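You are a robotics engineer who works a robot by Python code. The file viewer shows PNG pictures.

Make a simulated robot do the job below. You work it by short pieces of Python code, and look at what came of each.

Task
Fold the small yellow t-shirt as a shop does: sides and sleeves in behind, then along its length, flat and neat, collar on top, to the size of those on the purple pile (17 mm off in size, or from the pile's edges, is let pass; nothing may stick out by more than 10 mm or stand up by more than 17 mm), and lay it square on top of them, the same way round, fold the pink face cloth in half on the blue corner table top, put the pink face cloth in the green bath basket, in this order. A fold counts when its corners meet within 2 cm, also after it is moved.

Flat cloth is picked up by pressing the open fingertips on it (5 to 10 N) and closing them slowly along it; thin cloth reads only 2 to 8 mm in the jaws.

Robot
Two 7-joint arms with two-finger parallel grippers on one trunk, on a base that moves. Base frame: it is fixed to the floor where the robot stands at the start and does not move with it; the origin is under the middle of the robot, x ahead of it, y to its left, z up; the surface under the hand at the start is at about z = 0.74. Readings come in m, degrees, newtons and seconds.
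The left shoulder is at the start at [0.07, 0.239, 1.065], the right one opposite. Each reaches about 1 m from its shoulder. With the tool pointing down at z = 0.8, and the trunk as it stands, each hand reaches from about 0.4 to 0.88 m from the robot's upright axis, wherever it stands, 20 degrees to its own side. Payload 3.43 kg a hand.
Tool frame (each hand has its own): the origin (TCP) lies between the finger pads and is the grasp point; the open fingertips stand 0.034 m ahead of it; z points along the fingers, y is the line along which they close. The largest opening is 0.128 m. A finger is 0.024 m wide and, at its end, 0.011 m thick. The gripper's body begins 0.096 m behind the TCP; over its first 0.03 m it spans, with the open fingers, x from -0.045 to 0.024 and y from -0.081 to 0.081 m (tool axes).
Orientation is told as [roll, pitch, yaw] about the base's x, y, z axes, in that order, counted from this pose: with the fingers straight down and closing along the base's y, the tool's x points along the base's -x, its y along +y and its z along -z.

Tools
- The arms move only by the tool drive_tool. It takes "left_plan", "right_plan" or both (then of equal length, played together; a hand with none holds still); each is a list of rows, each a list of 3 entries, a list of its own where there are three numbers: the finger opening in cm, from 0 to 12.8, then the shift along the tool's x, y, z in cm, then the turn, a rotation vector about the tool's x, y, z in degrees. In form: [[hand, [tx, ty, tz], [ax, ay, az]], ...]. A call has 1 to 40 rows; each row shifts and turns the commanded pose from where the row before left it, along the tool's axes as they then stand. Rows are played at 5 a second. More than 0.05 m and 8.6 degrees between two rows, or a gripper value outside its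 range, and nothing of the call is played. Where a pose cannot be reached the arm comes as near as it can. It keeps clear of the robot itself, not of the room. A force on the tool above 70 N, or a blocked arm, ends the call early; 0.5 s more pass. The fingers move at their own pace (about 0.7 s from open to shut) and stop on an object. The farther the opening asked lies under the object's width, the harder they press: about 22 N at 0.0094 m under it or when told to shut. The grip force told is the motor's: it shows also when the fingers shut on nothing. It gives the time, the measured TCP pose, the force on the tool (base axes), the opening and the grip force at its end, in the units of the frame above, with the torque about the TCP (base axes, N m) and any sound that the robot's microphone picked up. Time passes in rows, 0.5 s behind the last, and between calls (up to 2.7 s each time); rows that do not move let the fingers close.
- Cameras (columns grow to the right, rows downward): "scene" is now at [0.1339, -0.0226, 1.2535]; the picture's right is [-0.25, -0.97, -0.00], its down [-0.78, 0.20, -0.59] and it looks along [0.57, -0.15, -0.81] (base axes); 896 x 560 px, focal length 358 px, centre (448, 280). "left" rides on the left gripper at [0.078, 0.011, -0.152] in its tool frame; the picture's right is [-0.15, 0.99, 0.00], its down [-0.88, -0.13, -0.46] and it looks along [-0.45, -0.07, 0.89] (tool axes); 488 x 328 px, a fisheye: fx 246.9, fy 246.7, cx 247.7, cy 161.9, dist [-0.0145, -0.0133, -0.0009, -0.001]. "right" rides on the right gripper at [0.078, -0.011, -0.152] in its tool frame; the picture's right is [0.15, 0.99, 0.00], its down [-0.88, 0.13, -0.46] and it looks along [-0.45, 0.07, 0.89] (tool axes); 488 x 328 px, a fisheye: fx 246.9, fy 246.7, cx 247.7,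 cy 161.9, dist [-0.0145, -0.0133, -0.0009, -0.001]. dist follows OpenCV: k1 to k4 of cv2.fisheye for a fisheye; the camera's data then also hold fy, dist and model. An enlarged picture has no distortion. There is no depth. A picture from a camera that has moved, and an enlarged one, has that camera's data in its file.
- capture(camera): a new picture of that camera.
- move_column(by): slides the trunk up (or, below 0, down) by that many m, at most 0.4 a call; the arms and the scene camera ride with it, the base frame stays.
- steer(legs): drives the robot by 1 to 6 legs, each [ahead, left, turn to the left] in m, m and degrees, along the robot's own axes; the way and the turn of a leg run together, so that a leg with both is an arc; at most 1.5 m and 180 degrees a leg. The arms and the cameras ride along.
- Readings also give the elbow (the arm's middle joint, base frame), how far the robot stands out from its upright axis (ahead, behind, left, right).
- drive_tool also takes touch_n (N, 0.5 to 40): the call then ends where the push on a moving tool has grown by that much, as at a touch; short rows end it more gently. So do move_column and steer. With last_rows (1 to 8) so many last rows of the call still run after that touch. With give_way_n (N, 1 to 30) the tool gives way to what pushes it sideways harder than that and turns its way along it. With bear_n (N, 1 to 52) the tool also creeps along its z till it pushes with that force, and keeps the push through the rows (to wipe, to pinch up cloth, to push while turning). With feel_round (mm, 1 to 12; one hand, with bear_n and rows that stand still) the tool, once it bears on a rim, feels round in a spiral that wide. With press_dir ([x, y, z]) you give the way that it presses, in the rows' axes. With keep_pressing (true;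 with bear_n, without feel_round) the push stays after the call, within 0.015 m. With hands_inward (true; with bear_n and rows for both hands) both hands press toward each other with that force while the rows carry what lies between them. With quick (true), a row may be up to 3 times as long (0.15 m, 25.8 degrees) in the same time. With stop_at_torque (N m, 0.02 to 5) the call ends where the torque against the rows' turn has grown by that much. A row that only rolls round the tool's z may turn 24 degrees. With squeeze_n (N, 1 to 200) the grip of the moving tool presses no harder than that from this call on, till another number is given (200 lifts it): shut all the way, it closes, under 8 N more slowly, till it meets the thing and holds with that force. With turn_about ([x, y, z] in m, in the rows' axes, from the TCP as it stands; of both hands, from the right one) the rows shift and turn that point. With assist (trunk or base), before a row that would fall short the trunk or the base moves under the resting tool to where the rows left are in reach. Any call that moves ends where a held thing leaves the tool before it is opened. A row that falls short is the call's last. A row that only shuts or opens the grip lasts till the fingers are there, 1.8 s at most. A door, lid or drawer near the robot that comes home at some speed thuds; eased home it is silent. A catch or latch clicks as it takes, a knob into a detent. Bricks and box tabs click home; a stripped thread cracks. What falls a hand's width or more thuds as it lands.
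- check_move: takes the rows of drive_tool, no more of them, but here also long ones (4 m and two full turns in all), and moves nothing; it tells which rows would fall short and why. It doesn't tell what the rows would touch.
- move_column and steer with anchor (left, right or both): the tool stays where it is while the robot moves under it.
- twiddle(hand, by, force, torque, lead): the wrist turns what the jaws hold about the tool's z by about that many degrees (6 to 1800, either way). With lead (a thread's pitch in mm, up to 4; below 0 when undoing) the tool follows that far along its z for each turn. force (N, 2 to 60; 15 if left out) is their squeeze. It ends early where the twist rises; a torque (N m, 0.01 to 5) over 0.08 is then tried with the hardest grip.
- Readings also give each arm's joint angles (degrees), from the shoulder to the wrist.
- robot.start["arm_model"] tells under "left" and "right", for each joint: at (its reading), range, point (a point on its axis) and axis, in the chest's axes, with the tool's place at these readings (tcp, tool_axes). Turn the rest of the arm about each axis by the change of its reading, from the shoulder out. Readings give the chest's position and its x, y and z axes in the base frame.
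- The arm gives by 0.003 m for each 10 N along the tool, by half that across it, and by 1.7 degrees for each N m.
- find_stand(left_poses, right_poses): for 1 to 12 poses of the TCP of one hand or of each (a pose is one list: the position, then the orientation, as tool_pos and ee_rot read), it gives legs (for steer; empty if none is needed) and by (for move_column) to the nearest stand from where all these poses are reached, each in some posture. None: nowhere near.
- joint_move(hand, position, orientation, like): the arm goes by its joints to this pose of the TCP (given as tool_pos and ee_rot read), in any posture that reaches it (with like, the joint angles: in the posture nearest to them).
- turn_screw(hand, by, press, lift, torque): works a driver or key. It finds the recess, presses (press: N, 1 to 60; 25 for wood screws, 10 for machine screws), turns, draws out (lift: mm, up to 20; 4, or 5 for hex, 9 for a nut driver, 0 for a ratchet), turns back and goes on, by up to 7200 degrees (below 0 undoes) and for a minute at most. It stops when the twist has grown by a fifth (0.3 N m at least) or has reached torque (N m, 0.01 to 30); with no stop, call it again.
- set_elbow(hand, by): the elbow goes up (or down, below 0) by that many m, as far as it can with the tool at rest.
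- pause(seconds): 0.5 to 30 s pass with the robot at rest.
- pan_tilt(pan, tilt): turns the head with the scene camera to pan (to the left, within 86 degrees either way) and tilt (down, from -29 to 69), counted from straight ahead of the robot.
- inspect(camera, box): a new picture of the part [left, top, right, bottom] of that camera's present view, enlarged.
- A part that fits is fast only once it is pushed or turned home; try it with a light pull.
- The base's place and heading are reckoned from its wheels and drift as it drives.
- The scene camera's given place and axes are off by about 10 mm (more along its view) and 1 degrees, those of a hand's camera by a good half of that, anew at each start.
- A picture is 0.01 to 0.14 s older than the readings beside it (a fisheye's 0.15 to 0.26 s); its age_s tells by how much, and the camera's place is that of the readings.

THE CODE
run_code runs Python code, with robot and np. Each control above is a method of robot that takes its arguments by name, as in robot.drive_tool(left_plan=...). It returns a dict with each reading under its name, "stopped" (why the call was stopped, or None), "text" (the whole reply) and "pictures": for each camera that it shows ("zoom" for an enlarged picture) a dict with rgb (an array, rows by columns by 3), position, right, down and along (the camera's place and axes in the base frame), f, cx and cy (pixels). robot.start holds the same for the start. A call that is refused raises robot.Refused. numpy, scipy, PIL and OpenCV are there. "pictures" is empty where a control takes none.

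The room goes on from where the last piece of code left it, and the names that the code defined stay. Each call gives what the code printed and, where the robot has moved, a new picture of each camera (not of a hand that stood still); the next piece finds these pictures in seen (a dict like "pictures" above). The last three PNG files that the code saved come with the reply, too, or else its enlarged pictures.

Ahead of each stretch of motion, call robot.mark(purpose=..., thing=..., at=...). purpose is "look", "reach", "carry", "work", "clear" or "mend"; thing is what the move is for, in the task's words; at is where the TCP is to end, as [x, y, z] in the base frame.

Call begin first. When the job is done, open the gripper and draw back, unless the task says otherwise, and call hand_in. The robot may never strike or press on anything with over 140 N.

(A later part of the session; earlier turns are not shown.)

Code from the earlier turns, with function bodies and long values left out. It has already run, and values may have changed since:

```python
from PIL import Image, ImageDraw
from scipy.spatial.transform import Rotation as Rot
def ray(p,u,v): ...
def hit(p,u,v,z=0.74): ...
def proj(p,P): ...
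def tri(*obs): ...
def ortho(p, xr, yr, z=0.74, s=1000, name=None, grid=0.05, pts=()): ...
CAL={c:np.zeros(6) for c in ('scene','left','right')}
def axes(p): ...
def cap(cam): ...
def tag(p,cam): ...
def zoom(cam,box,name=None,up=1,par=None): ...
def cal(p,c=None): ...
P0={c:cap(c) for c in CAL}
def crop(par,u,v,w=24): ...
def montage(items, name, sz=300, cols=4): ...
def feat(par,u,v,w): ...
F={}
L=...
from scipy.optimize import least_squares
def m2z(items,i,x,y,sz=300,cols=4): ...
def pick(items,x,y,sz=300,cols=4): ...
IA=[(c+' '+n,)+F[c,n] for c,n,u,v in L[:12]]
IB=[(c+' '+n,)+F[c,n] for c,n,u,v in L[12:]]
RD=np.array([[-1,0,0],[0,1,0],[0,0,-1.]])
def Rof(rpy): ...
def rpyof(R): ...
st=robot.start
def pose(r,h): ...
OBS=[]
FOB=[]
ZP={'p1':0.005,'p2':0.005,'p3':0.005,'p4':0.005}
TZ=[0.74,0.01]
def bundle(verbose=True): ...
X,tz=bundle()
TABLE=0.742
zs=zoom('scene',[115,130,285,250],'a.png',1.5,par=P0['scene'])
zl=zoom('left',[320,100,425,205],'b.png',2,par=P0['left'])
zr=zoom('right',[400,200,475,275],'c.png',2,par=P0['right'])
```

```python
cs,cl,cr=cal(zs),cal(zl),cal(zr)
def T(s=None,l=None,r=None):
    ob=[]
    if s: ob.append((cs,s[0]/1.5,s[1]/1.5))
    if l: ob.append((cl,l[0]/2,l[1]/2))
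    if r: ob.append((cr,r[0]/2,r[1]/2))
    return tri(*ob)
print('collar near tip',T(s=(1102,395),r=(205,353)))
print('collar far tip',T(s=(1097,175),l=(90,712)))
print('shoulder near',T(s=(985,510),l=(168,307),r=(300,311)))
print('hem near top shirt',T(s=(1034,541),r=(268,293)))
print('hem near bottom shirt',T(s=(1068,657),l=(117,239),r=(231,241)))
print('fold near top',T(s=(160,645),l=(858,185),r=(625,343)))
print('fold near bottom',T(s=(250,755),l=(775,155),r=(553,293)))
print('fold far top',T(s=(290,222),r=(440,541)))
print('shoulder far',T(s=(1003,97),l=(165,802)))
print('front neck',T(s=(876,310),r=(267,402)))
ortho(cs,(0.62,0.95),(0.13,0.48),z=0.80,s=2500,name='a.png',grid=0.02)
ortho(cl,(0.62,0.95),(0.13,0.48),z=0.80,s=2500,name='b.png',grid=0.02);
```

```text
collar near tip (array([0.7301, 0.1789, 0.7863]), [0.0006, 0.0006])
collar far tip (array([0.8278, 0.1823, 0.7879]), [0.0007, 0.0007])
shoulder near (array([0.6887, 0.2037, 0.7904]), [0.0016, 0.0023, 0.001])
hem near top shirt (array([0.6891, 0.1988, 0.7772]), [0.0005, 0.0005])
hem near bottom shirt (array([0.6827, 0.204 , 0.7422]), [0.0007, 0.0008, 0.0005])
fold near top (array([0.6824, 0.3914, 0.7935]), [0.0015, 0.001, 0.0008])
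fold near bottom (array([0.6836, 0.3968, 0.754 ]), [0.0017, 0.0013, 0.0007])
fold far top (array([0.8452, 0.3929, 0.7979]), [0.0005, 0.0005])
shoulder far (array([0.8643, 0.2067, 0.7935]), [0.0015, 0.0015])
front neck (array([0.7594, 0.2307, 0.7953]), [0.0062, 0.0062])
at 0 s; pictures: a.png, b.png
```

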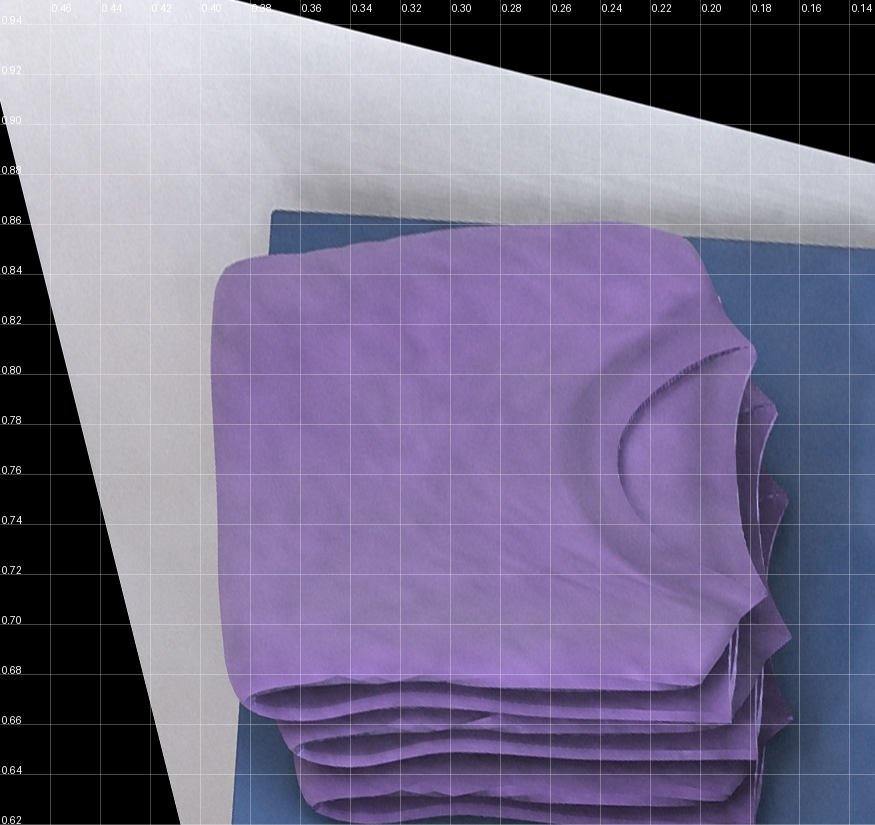

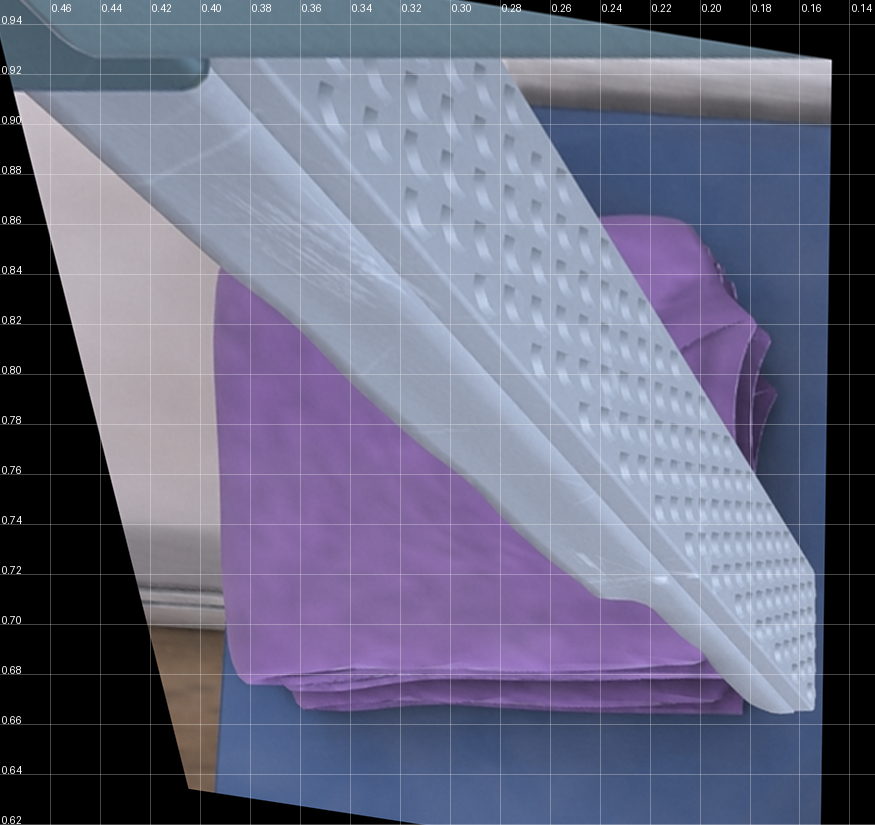

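```python
PILE=dict(x0=0.685,x1=0.865,y0=0.180,y1=0.396,z=0.795)
zs=zoom('scene',[325,195,415,275],'a.png',1.5,par=P0['scene'])
zl=zoom('left',[200,55,265,115],'b.png',2,par=P0['left'])
zr=zoom('right',[380,165,425,210],'c.png',2,par=P0['right'])
```

```text
at 0 s; pictures: a.png, b.png, c.png
```

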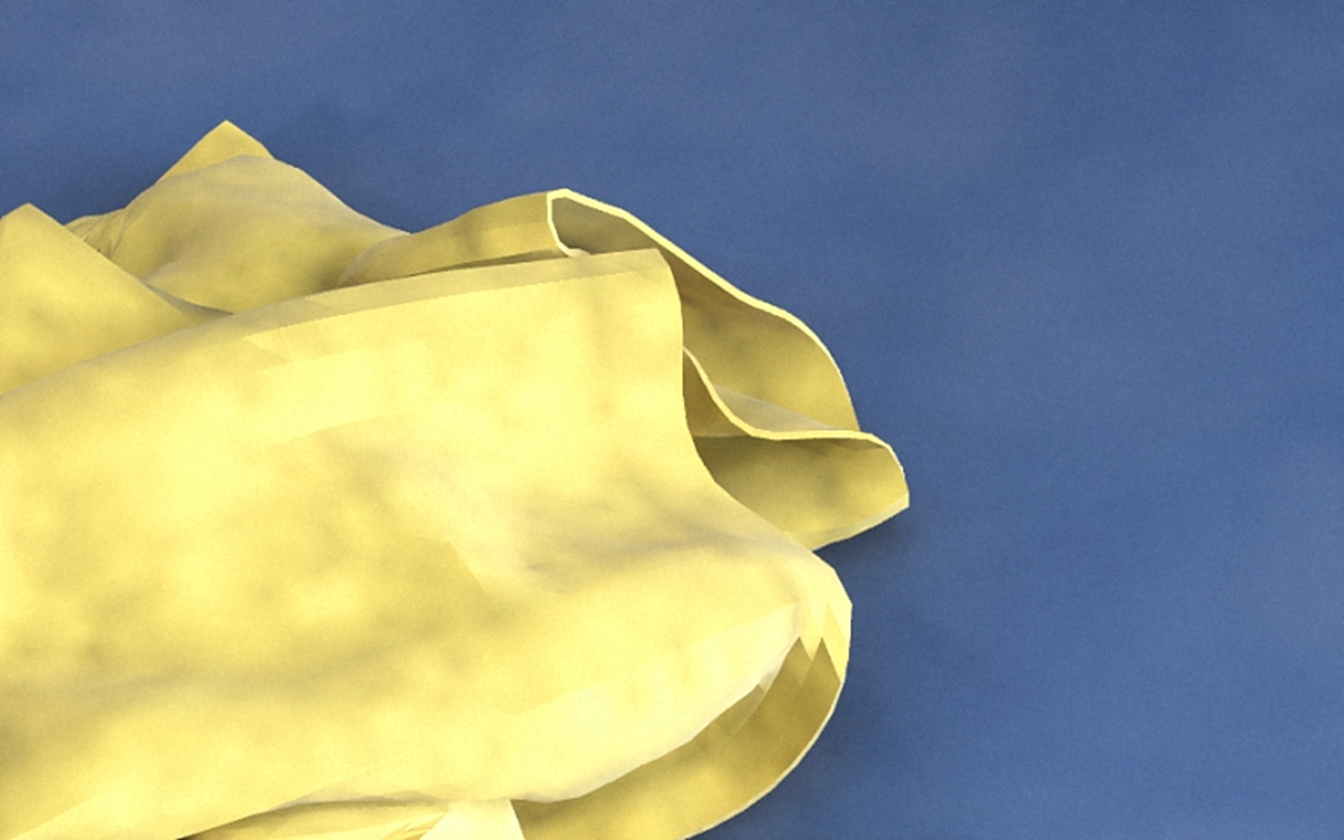

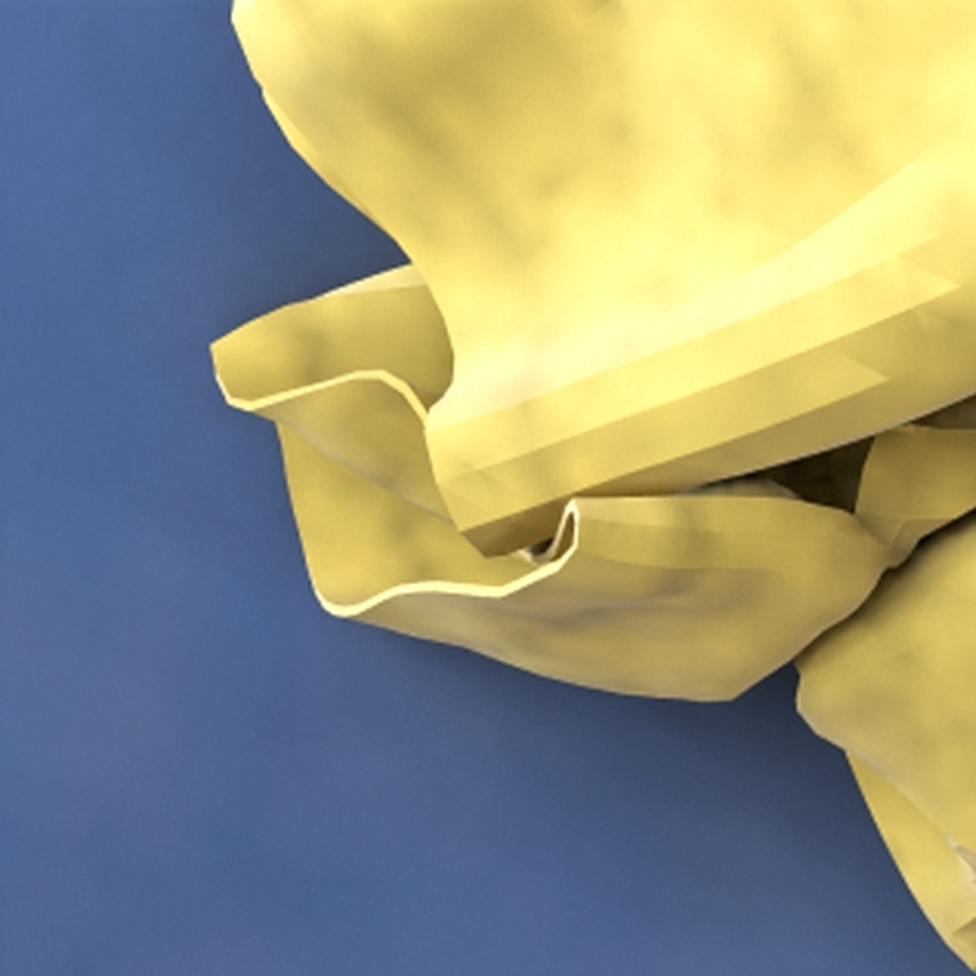

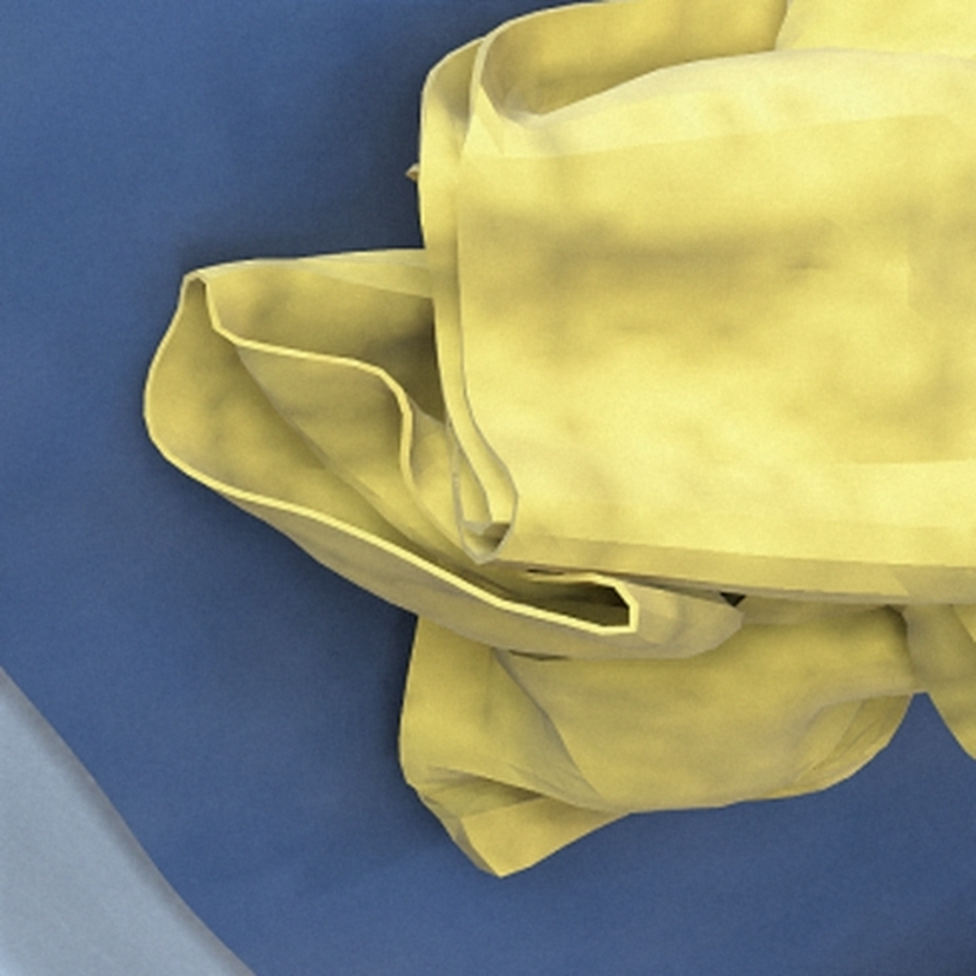

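```python
cs,cl,cr=cal(zs),cal(zl),cal(zr)
print('A top',T(s=(660,250),l=(440,485),r=(515,500)))
print('A top2',T(s=(678,280),l=(427,430),r=(515,495)))
print('A far',T(l=(465,530),r=(497,553)))
print('A far low',T(l=(485,555),r=(480,560)))
print('sleeve top',T(s=(552,192),l=(575,503),r=(632,600)))
print('sleeve near',T(s=(908,500),l=(212,345),r=(195,272)))
print('sleeve k1',T(s=(875,435),l=(240,405),r=(235,340)))
print('sleeve k2',T(s=(750,432),l=(380,375),r=(385,372)))
print('sleeve far',T(s=(800,320),l=(345,610),r=(225,492)))
def curve_match(pa,A,pb,B,sa=1,sb=1):
    B=np.array(B,float);Bd=np.concatenate([np.linspace(B[i],B[i+1],30) for i in range(len(B)-1)])
    for a in A:
        best=min(((tri((pa,a[0]/sa,a[1]/sa),(pb,b[0]/sb,b[1]/sb)),b) for b in Bd),key=lambda t:t[0][1][0])
        print(a,best[0],best[1])
curve_match(cs,[(665,258),(680,300),(683,380),(693,440),(720,487),(810,548),(850,605)],cl,[(465,530),(440,485),(427,430),(452,385),(452,340),(420,270),(395,238),(295,150),(262,90),(232,15)],1.5,2)
```

```text
A top (array([ 0.5806, -0.0058,  0.7972]), [0.0034, 0.0013, 0.0044])
A top2 (array([ 0.5762, -0.0071,  0.7966]), [0.0016, 0.0009, 0.0014])
A far (array([ 0.5877, -0.0042,  0.7945]), [0.0002, 0.0002])
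A far low (array([ 0.5916, -0.0025,  0.7908]), [0.0003, 0.0003])
sleeve top (array([0.5858, 0.0094, 0.8096]), [0.0026, 0.0016, 0.0021])
sleeve near (array([ 0.5666, -0.0368,  0.7471]), [0.0007, 0.0005, 0.0002])
sleeve k1 (array([ 0.5733, -0.0333,  0.7578]), [0.0004, 0.0004, 0.0])
sleeve k2 (array([ 0.5712, -0.0132,  0.7667]), [0.0006, 0.0008, 0.0002])
sleeve far (array([ 0.6006, -0.0246,  0.7613]), [0.0008, 0.0003, 0.0007])
(665, 258) (array([ 0.5844, -0.0054,  0.7961]), [0.0, 0.0]) [450.3448 503.6207]
(680, 300) (array([ 0.5879, -0.006 ,  0.7827]), [0.0, 0.0]) [457.2414 516.0345]
(683, 380) (array([ 0.5727, -0.0039,  0.7798]), [0.0, 0.0]) [452. 385.]
(693, 440) (array([ 0.5688, -0.0036,  0.7696]), [0.0002, 0.0002]) [452.     343.1034]
(720, 487) (array([ 0.5731, -0.0056,  0.7524]), [0.0, 0.0]) [452.     363.2759]
(810, 548) (array([ 0.5451, -0.0184,  0.7646]), [0.0, 0.0]) [305.3448 159.1034]
(850, 605) (array([ 0.537 , -0.0228,  0.7581]), [0.0, 0.0]) [263.1379  92.069 ]
at 0 s; pictures: none, as the robot has not moved
```

```python
zs2=zoom('scene',[255,255,365,330],'a.png',1.5,par=P0['scene'])
zl2=zoom('left',[265,0,325,55],'b.png',2,par=P0['left'])
zr2=zoom('right',[412,135,457,180],'c.png',2,par=P0['right'])
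```

```text
at 0 s; pictures: a.png, b.png, c.png
```

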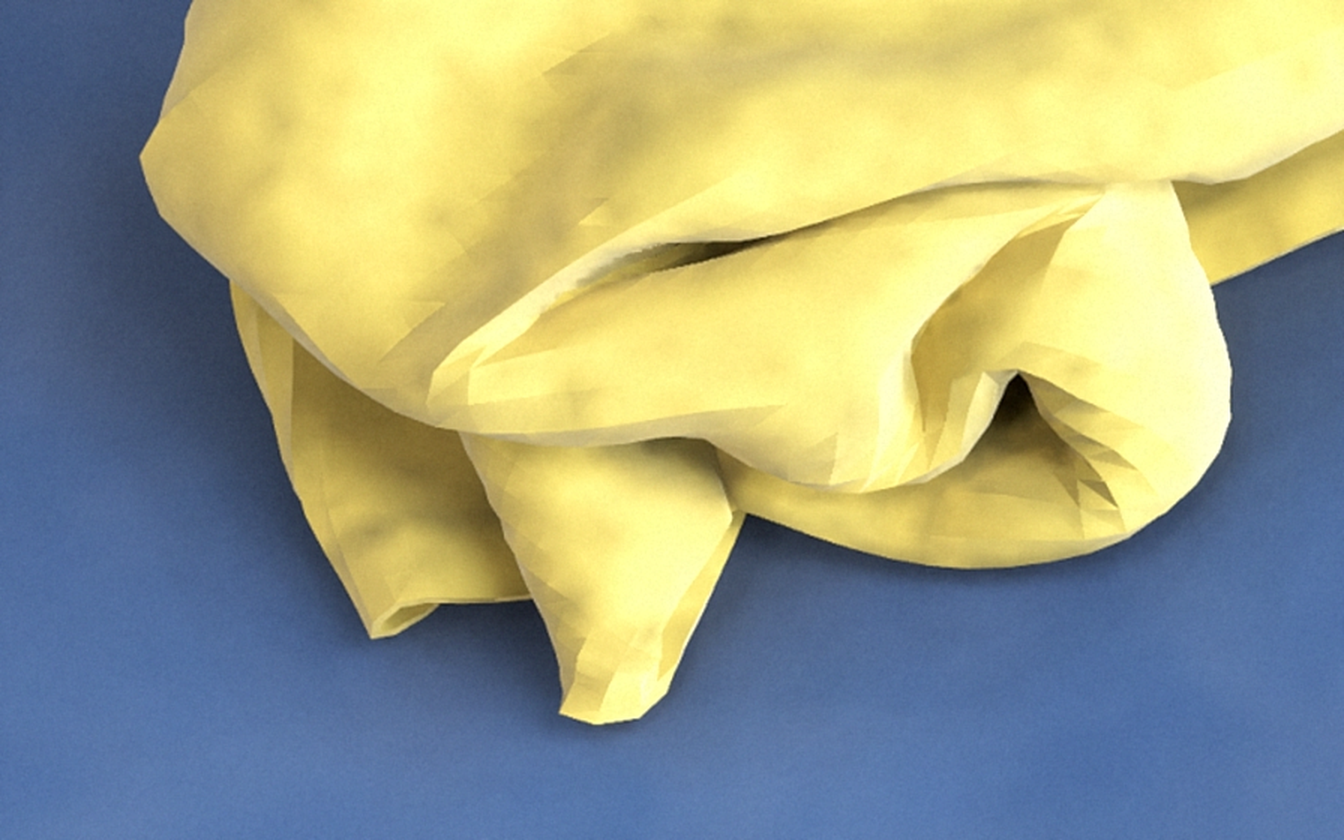

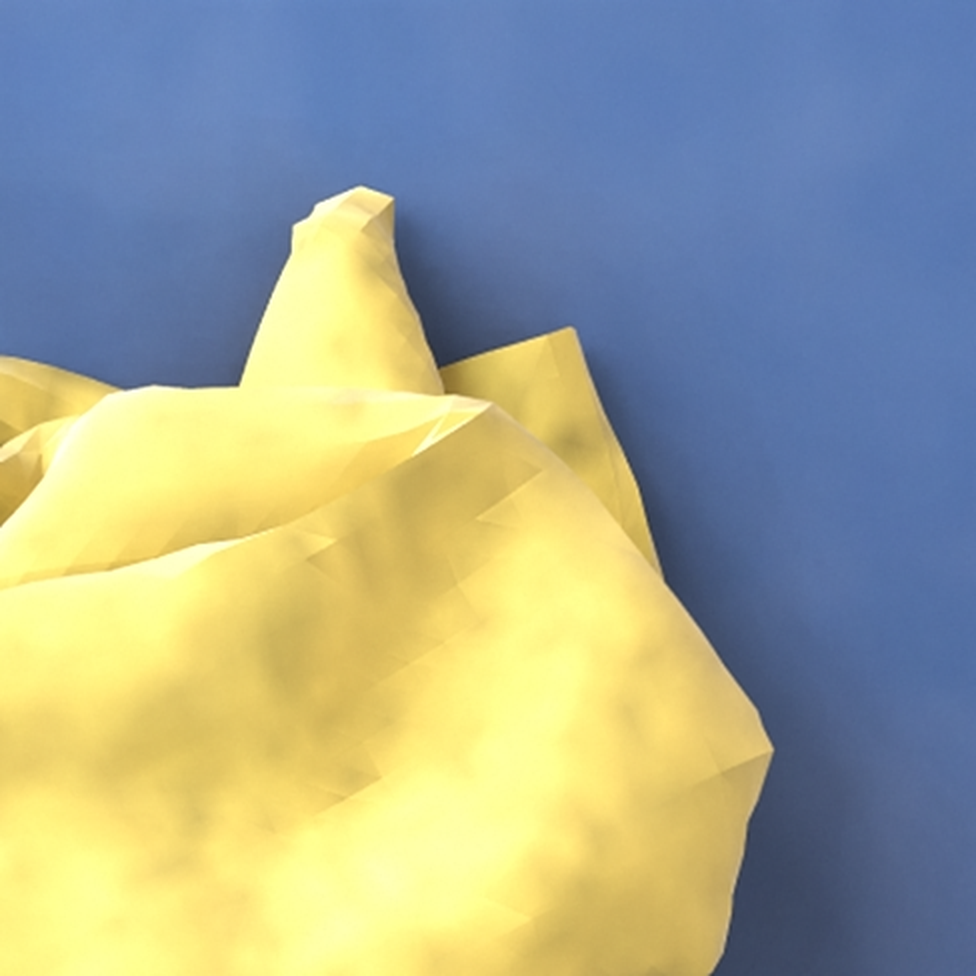

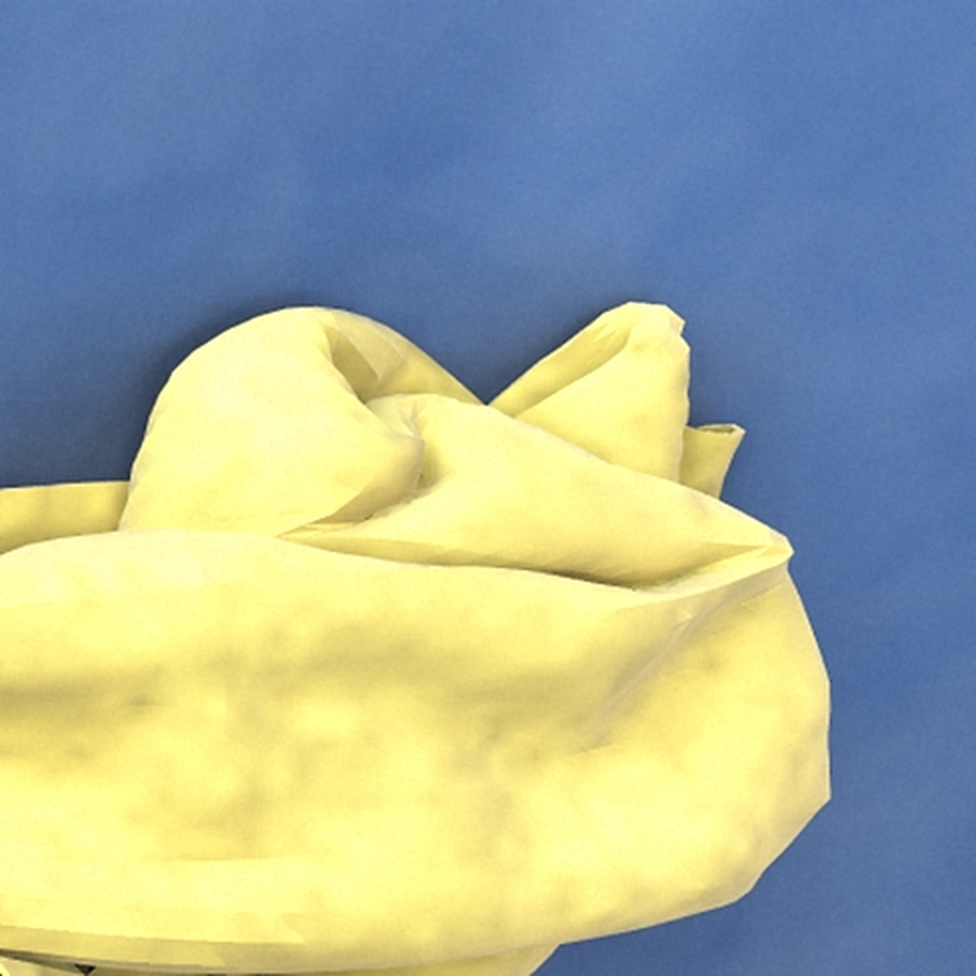

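```python
cs,cl,cr=cal(zs2),cal(zl2),cal(zr2)
print('B tip',T(s=(372,637),l=(573,327),r=(744,430)))
print('cone tip L',T(s=(560,712),l=(394,197),r=(684,322)))
print('cone tip',T(s=(600,724),l=(360,186),r=(668,305)))
print('band near corner',T(s=(430,400),l=(492,405),r=(793,550)))
print('band left corner',T(s=(140,157),l=(773,749),r=(830,798)))
curve_match(cs,[(330,545),(290,470),(270,410),(235,310)],cl,[(573,327),(600,400),(640,500),(665,580)],1.5,2)
curve_match(cs,[(440,603),(520,598)],cl,[(573,327),(440,368),(380,385)],1.5,2)
curve_match(cs,[(555,660),(530,590),(500,520),(465,440)],cl,[(394,197),(395,245),(420,320),(443,392)],1.5,2)
curve_match(cs,[(350,385),(290,335),(230,278),(165,215)],cl,[(492,405),(560,462),(665,580),(760,715),(773,749)],1.5,2)
zh=zoom('left',[195,0,335,130],par=P0['left'])
ortho(cal(zh),(0.40,0.70),(-0.08,0.22),z=0.765,s=3000,name='a.png',grid=0.02);
```

```text
B tip (array([0.4701, 0.154 , 0.7463]), [0.0011, 0.001, 0.001])
cone tip L (array([0.4509, 0.129 , 0.7454]), [0.0005, 0.0006, 0.0003])
cone tip (array([0.4484, 0.1243, 0.7444]), [0.0005, 0.0007, 0.0006])
band near corner (array([0.4815, 0.1335, 0.7831]), [0.0015, 0.0007, 0.0016])
band left corner (array([0.5292, 0.1699, 0.7887]), [0.0016, 0.001, 0.002])
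(330, 545) (array([0.4886, 0.1613, 0.7426]), [0.0, 0.0]) [626.2069 465.5172]
(290, 470) (array([0.5038, 0.1671, 0.7418]), [0.0002, 0.0002]) [664.1379 577.2414]
(270, 410) (array([0.5046, 0.1641, 0.7556]), [0.0008, 0.0008]) [665. 580.]
(235, 310) (array([0.5049, 0.1588, 0.7788]), [0.0019, 0.0019]) [664.1379 577.2414]
(440, 603) (array([0.4715, 0.1448, 0.7472]), [0.0001, 0.0001]) [517.9655 343.9655]
(520, 598) (array([0.4722, 0.135 , 0.7432]), [0.0, 0.0]) [444.5862 366.5862]
(555, 660) (array([0.4629, 0.1315, 0.7397]), [0.0, 0.0]) [413.1034 299.3103]
(530, 590) (array([0.4714, 0.1328, 0.7458]), [0.0, 0.0]) [432.6897 359.7241]
(500, 520) (array([0.476 , 0.1321, 0.7576]), [0.0007, 0.0007]) [441.4138 387.0345]
(465, 440) (array([0.4778, 0.1297, 0.7751]), [0.0018, 0.0018]) [442.2069 389.5172]
(350, 385) (array([0.4928, 0.1476, 0.7729]), [0.0, 0.0]) [585.3448 490.4828]
(290, 335) (array([0.502 , 0.155 , 0.7749]), [0.0, 0.0]) [643.2759 555.5862]
(230, 278) (array([0.5125, 0.1624, 0.7767]), [0.0, 0.0]) [701.0345 631.2069]
(165, 215) (array([0.5261, 0.1715, 0.7768]), [0.0, 0.0]) [764.931  727.8966]
at 0 s; pictures: a.png
```

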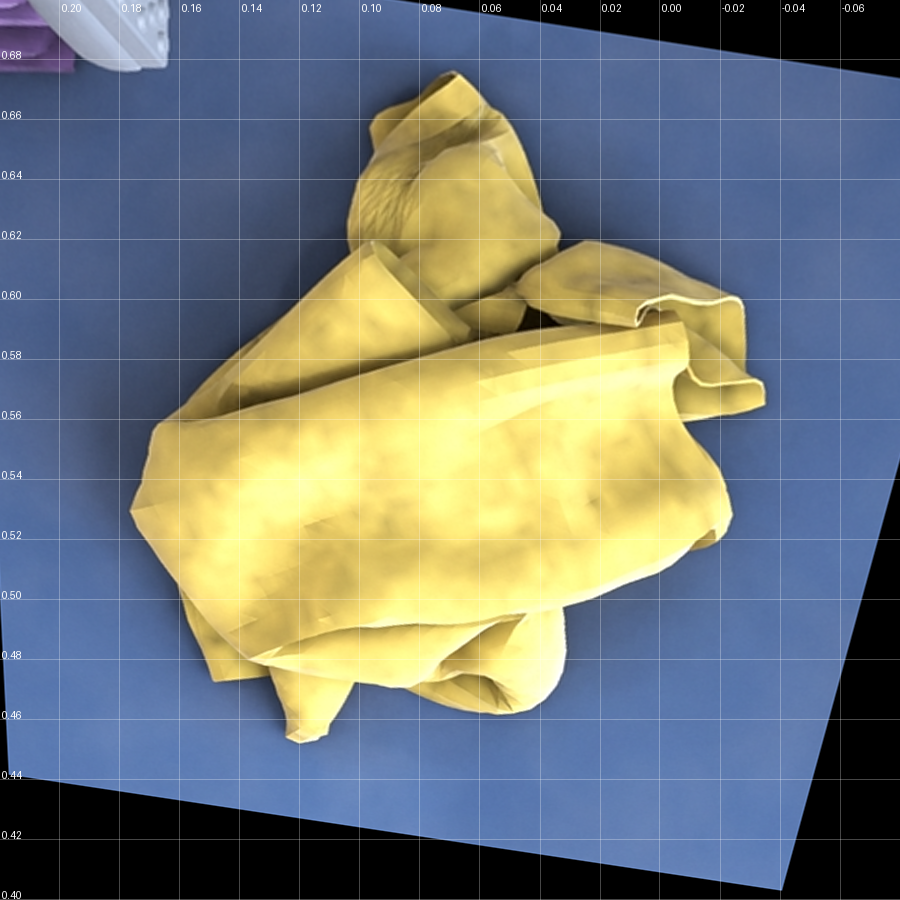

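```python
from scipy.interpolate import PchipInterpolator, CubicSpline
from scipy.spatial.transform import Slerp
ST=dict(robot.start)
OPEN={'left':12.8,'right':12.8}
def upd(r):
    for k,v in r.items():
        if k not in('pictures',): ST[k]=v
    return r
def cur(h): return pose(ST,h)
def ori(yaw=0,lean=0,to=0):
    # tool down with this yaw, then fingers leaned by 'lean' deg toward azimuth 'to'
    a=np.radians(to);ax=np.array([np.sin(a),-np.cos(a),0])
    return Rot.from_rotvec(ax*np.radians(lean)).as_matrix()@Rot.from_euler('z',yaw,degrees=True).as_matrix()@RD
def tip2tcp(p,R): return np.array(p,float)-0.034*R[:,2]
def ease(n,a=0.25):
    t=np.linspace(0,1,n+1);tt=np.linspace(0,1,401);v=np.minimum(1,np.minimum(tt,1-tt)/a+0.15);s=np.concatenate([[0],np.cumsum((v[1:]+v[:-1])/2)]);return np.interp(t,tt,s/s[-1])[1:]
def sample(h,wps,n,ts=None,start=None,a=0.25):
    p0,R0=start[:2] if start else cur(h);g0=start[2] if start else OPEN[h]
    P=[p0];Rs=[R0];G=[g0]
    for w in wps:
        P.append(np.array(w[0],float) if w[0] is not None else P[-1]);Rs.append(w[1] if w[1] is not None else Rs[-1]);G.append(w[2] if len(w)>2 and w[2] is not None else G[-1])
    if ts is None:
        d=[max(np.linalg.norm(P[i+1]-P[i])/0.05,np.degrees(Rot.from_matrix(Rs[i].T@Rs[i+1]).magnitude())/8.6,0.3) for i in range(len(wps))]
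        ts=np.cumsum(d)/np.sum(d)
    ts=np.concatenate([[0],ts]);s=np.clip(ease(n,a),0,1)
    pp=PchipInterpolator(ts,np.array(P))(s);rr=Slerp(ts,Rot.from_matrix(np.array(Rs)))(np.minimum(s,ts[-1])).as_matrix();gg=np.interp(s,ts,G)
    return [(pp[i],rr[i],gg[i]) for i in range(n)]
def rows(h,seq):
    p,R=cur(h);out=[]
    for q,Q,g in seq:
        out.append([round(float(np.clip(g,0,12.8)),2),[round(float(x),3) for x in R.T@(q-p)*100],[round(float(x),3) for x in np.degrees(Rot.from_matrix(R.T@Q).as_rotvec())]]);p,R=q,Q
    return out
def lim(rw): return round(max(np.linalg.norm(r[1]) for r in rw),2),round(max(np.linalg.norm(r[2]) for r in rw),2)
def show(r=None,hs=('left','right')):
    r=r or ST
    if r.get('stopped'): print('STOPPED',r['stopped'])
    for h in hs:
        print(h,ST[h+'_tool_pos'],ST[h+'_ee_rot'],'w',ST[h+'_gripper_width'],'g',ST[h+'_grasp_force'],'F',ST[h+'_contact_force'],'q',ST[h+'_joint angles'])
    print('t',ST['time'],'chest',ST['chest position'])
def plans(l,r):
    kw={}
    if l: kw['left_plan']=rows('left',l)
    if r: kw['right_plan']=rows('right',r)
    return kw
def chk(l=None,r=None):
    kw=plans(l,r);print({k:lim(v) for k,v in kw.items()});o=robot.check_move(**kw);print(o['text']);return o
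def go(l=None,r=None,quiet=False,**k):
    o=upd(robot.drive_tool(**plans(l,r),**k))
    if l: OPEN['left']=l[-1][2]
    if r: OPEN['right']=r[-1][2]
    if not quiet or o.get('stopped'): show(o,[h for h,s in(('left',l),('right',r)) if s])
    return o
def mark(p,t,at): robot.mark(purpose=p,thing=t,at=[round(float(x),3) for x in at])
SH='small yellow t-shirt'
RA=ori(yaw=90,lean=20,to=90)
tipA=np.array([0.581,0.002,0.778])
pre=tip2tcp(tipA,RA)-0.06*RA[:,2]
print(RA,pre)
sq=sample('left',[(pre,RA,2.8)],15)
chk(l=sq+sample('left',[(tip2tcp(tipA,RA),RA)],4,start=sq[-1]))
print(robot.find_stand(left_poses=[[0.775,0.39,0.84,0,0,0]])['text'])
```

```text
[[-0.     -1.      0.    ]
 [-0.9397  0.      0.342 ]
 [-0.342   0.     -0.9397]] [ 0.581  -0.0301  0.8663]
{'left_plan': (np.float64(1.83), np.float64(7.46))}
every row is in reach
legs: [[0.15, 0.0, 0.0]]
by: 0.0
at 0 s; pictures: scene
```

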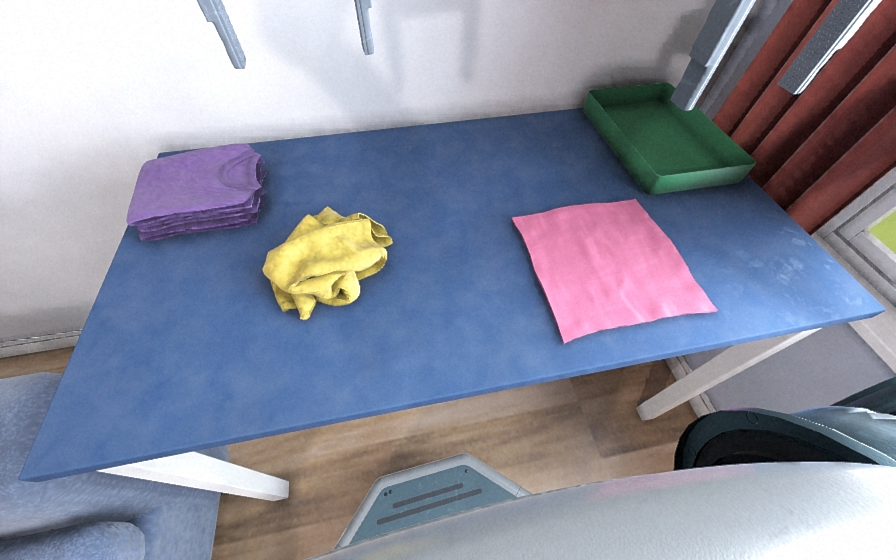

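```python
mark('reach',SH,tip2tcp(tipA,RA))
pre=tip2tcp(tipA,RA)-0.05*RA[:,2]
go(l=sample('left',[(pre,RA,2.8)],15))
PL=cap('left');zl=zoom('left',[180,100,320,240],par=PL)
def overlay(p,name,pts=(),up=2,lines=()):
    c=cal(p);I=Image.fromarray(p['rgb']);I=I.resize((int(I.width*up),int(I.height*up)),Image.LANCZOS);D=ImageDraw.Draw(I)
    for q in pts:
        u,v=proj(c,q)*up;D.ellipse([u-4,v-4,u+4,v+4],outline=(255,0,0))
    for ln in lines: D.line([tuple(proj(c,q)*up) for q in ln],fill=(255,0,0))
    I.save(name)
def tiprect(tip,R,w):
    out=[]
    for s in(1,-1):
        out.append([tip+R@np.array([a,s*(w/2+b),0]) for a,b in[(-.012,0),(.012,0),(.012,.011),(-.012,.011),(-.012,0)]])
    return out
overlay(zl,'a.png',pts=[[0.5762,-0.0071,0.7966],[0.5877,-0.0042,0.7945],[0.5858,0.0094,0.8096]],lines=tiprect(tipA,RA,0.028))
```

```text
left [0.5799, -0.0262, 0.8581] [0.1, -20.0, 89.7] w 0.027 g 0.0 F [0.6, 0.6, 0.2] q [111.5, -2.4, -117.6, 84.8, -68.5, 85.0, -12.9]
t 4.7 chest [0.0037, -0.0022, 1.0651]
at 5 s; pictures: scene, left, a.png
```

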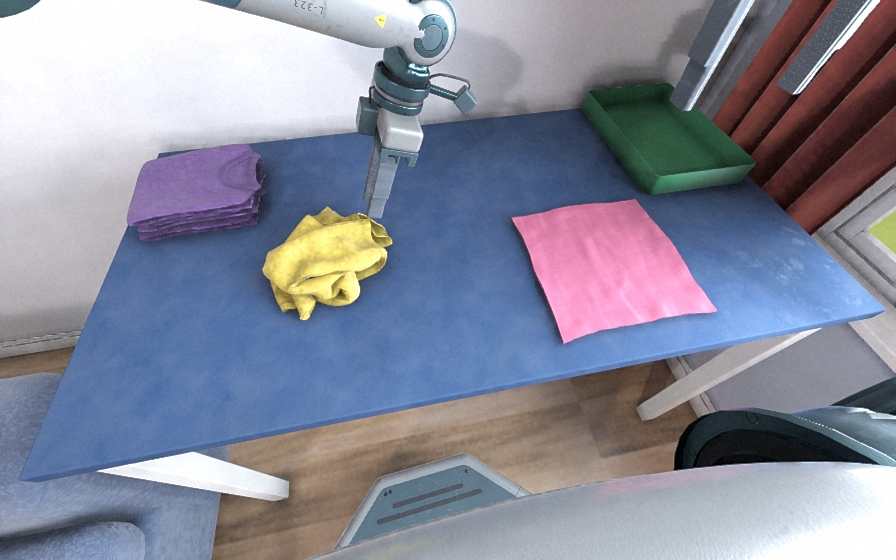

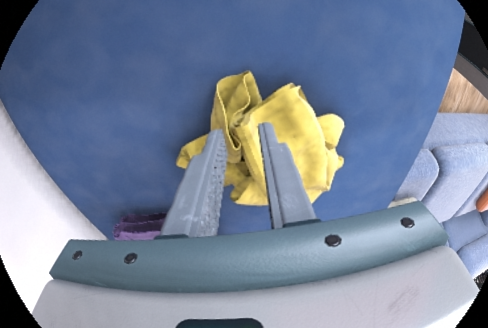

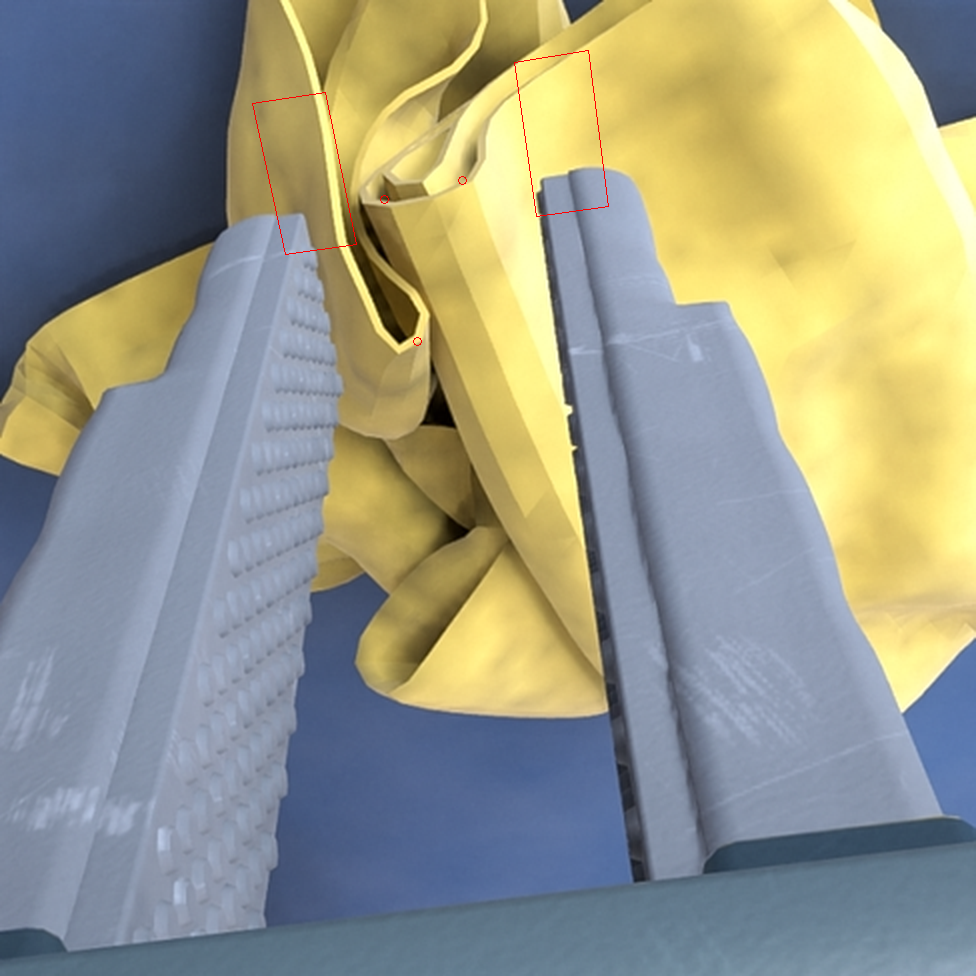

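```python
zl=zoom('left',[218,95,278,155],par=PL);overlay(zl,'a.png')
zl3=zoom('left',[190,60,320,190],par=PL);overlay(zl3,'b.png')
```

```text
at 5 s; pictures: a.png, b.png
```

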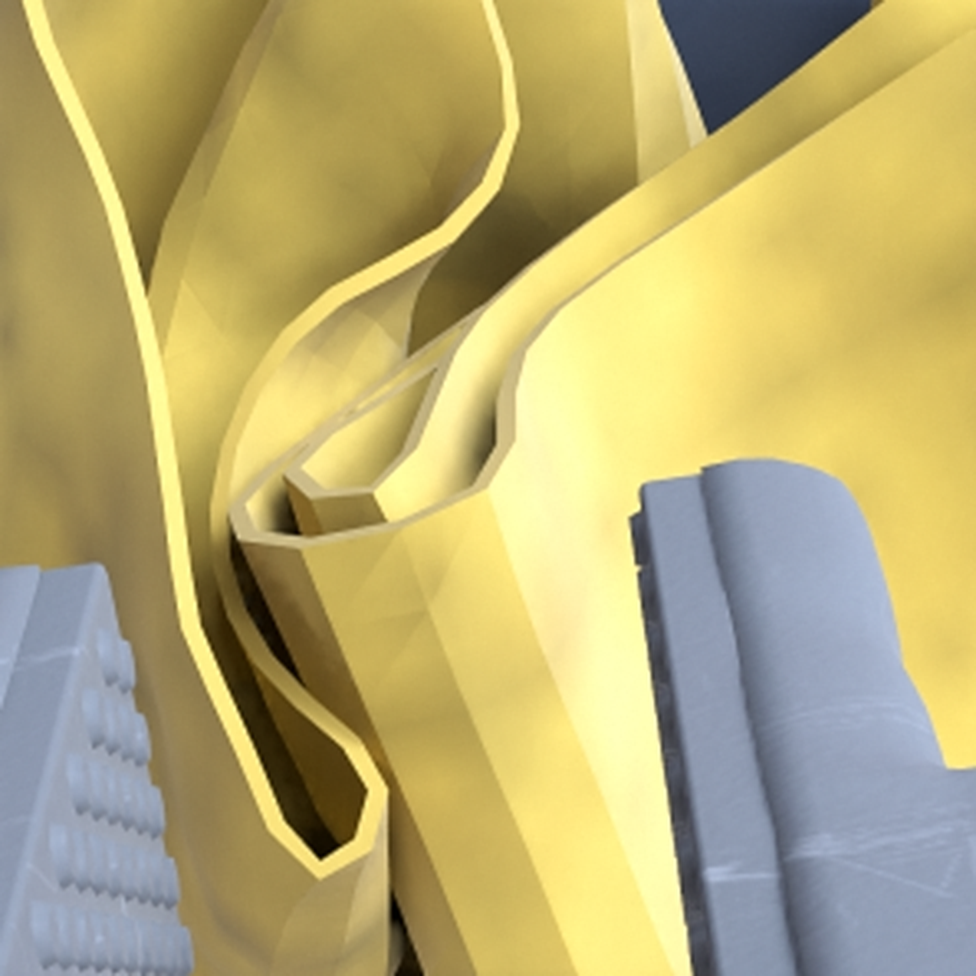

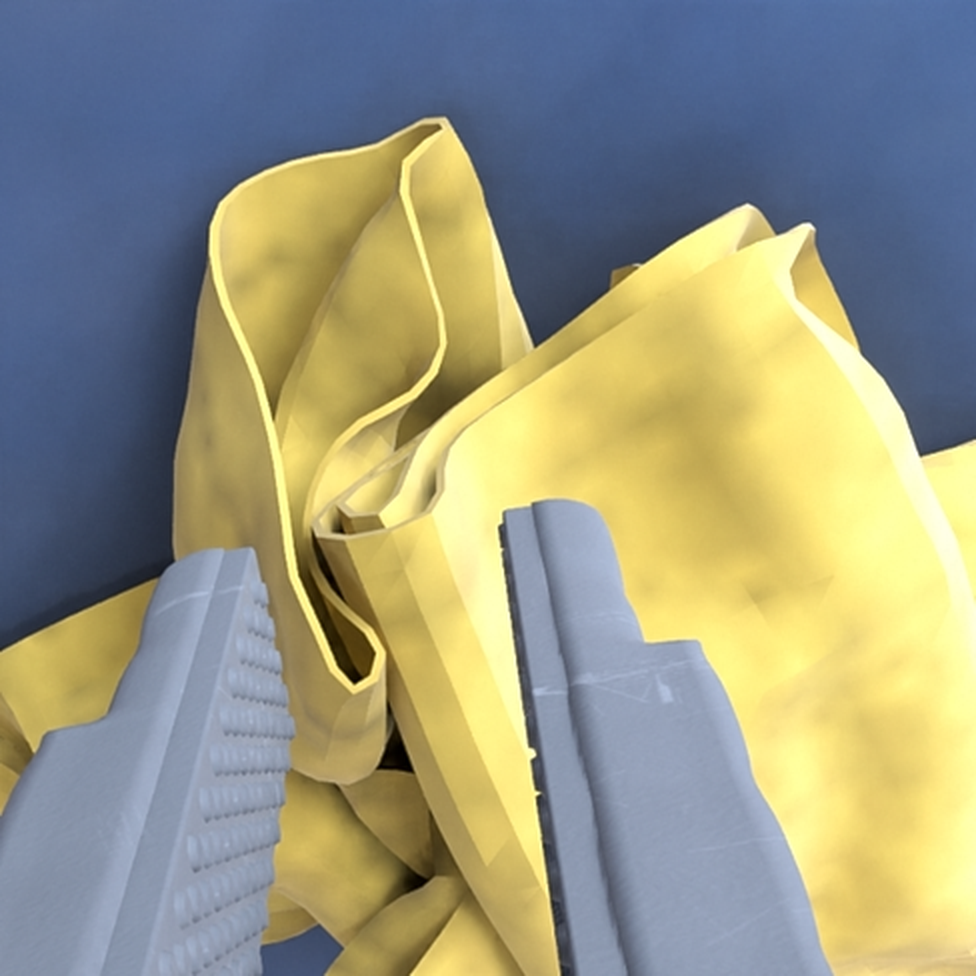

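```python
print('tab',tri((cal(zl3),615/2,272/2),(cal(zr),412/2,172/2)))
tipA=np.array([0.5775,0.003,0.779])
go(l=sample('left',[(tip2tcp(tipA,RA),RA,2.8)],5))
PL=cap('left');zl3=zoom('left',[190,70,310,190],par=PL);overlay(zl3,'b.png')
zoom('scene',[330,195,420,275],'a.png');
```

```text
tab (array([ 0.5437, -0.0058,  0.7436]), [0.0003, 0.0003])
left [0.5773, -0.0082, 0.8108] [-0.1, -20.0, 90.2] w 0.027 g 0.0 F [0.9, 0.0, 0.2] q [108.7, -1.4, -121.0, 87.6, -71.6, 80.7, -10.5]
t 6.2 chest [0.0037, -0.0022, 1.0646]
at 6 s; pictures: scene, left, b.png, a.png
```

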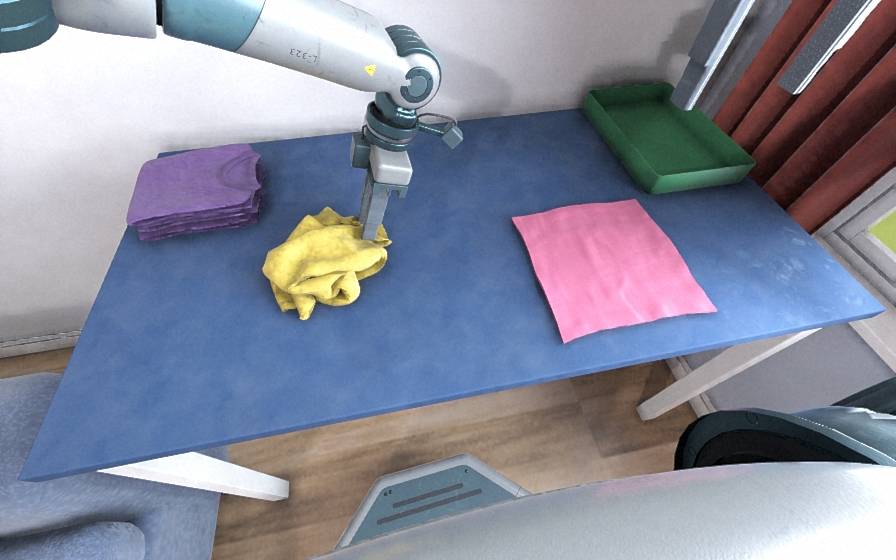

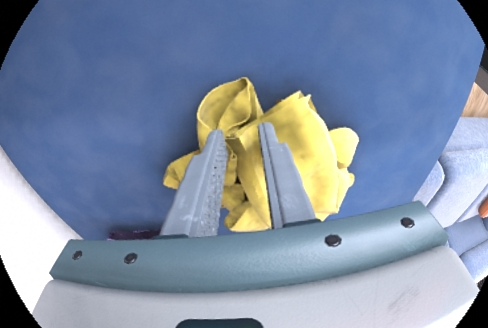

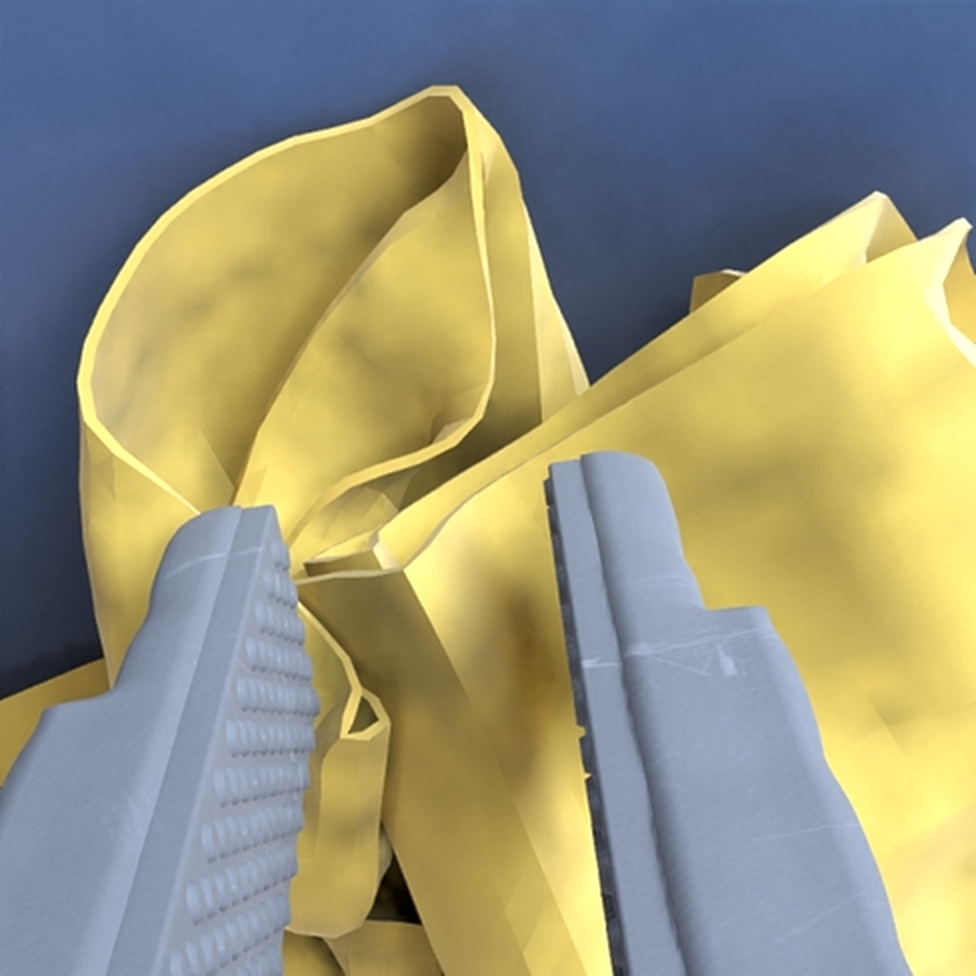

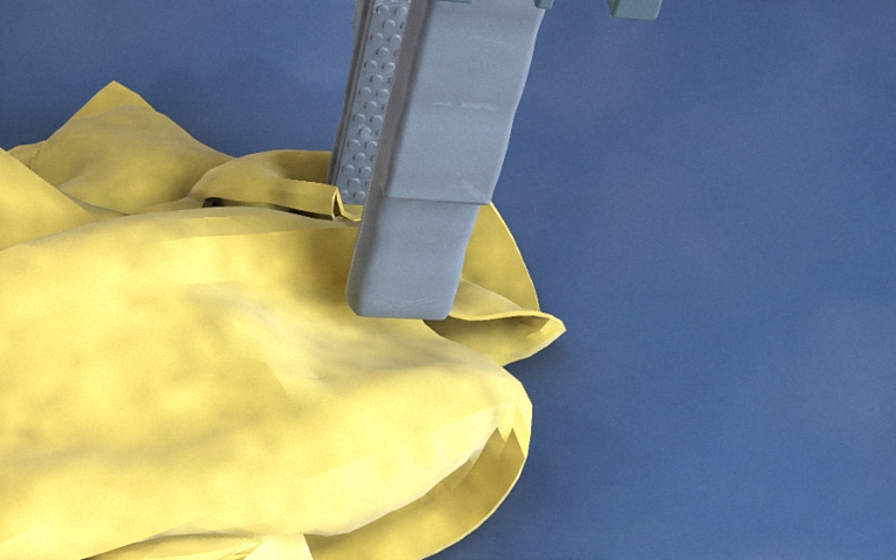

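```python
tipA=np.array([0.5775,0.002,0.7745]);g=tip2tcp(tipA,RA)
go(l=[(cur('left')[0]*.5+g*.5,RA,2.3),(g,RA,1.6),(g,RA,0.8),(g,RA,0),(g,RA,0)])
PL=cap('left');zl3=zoom('left',[190,70,310,190],par=PL);overlay(zl3,'b.png')
zoom('scene',[330,195,420,275],'a.png');
```

```text
left [0.578, -0.0093, 0.8062] [0.1, -20.2, 90.1] w 0.0035 g 16.3 F [0.8, -0.2, 0.0] q [108.1, -1.7, -121.2, 87.0, -71.7, 80.7, -10.7]
t 8.0 chest [0.0037, -0.0022, 1.0646]
at 8 s; pictures: scene, left, b.png, a.png
```

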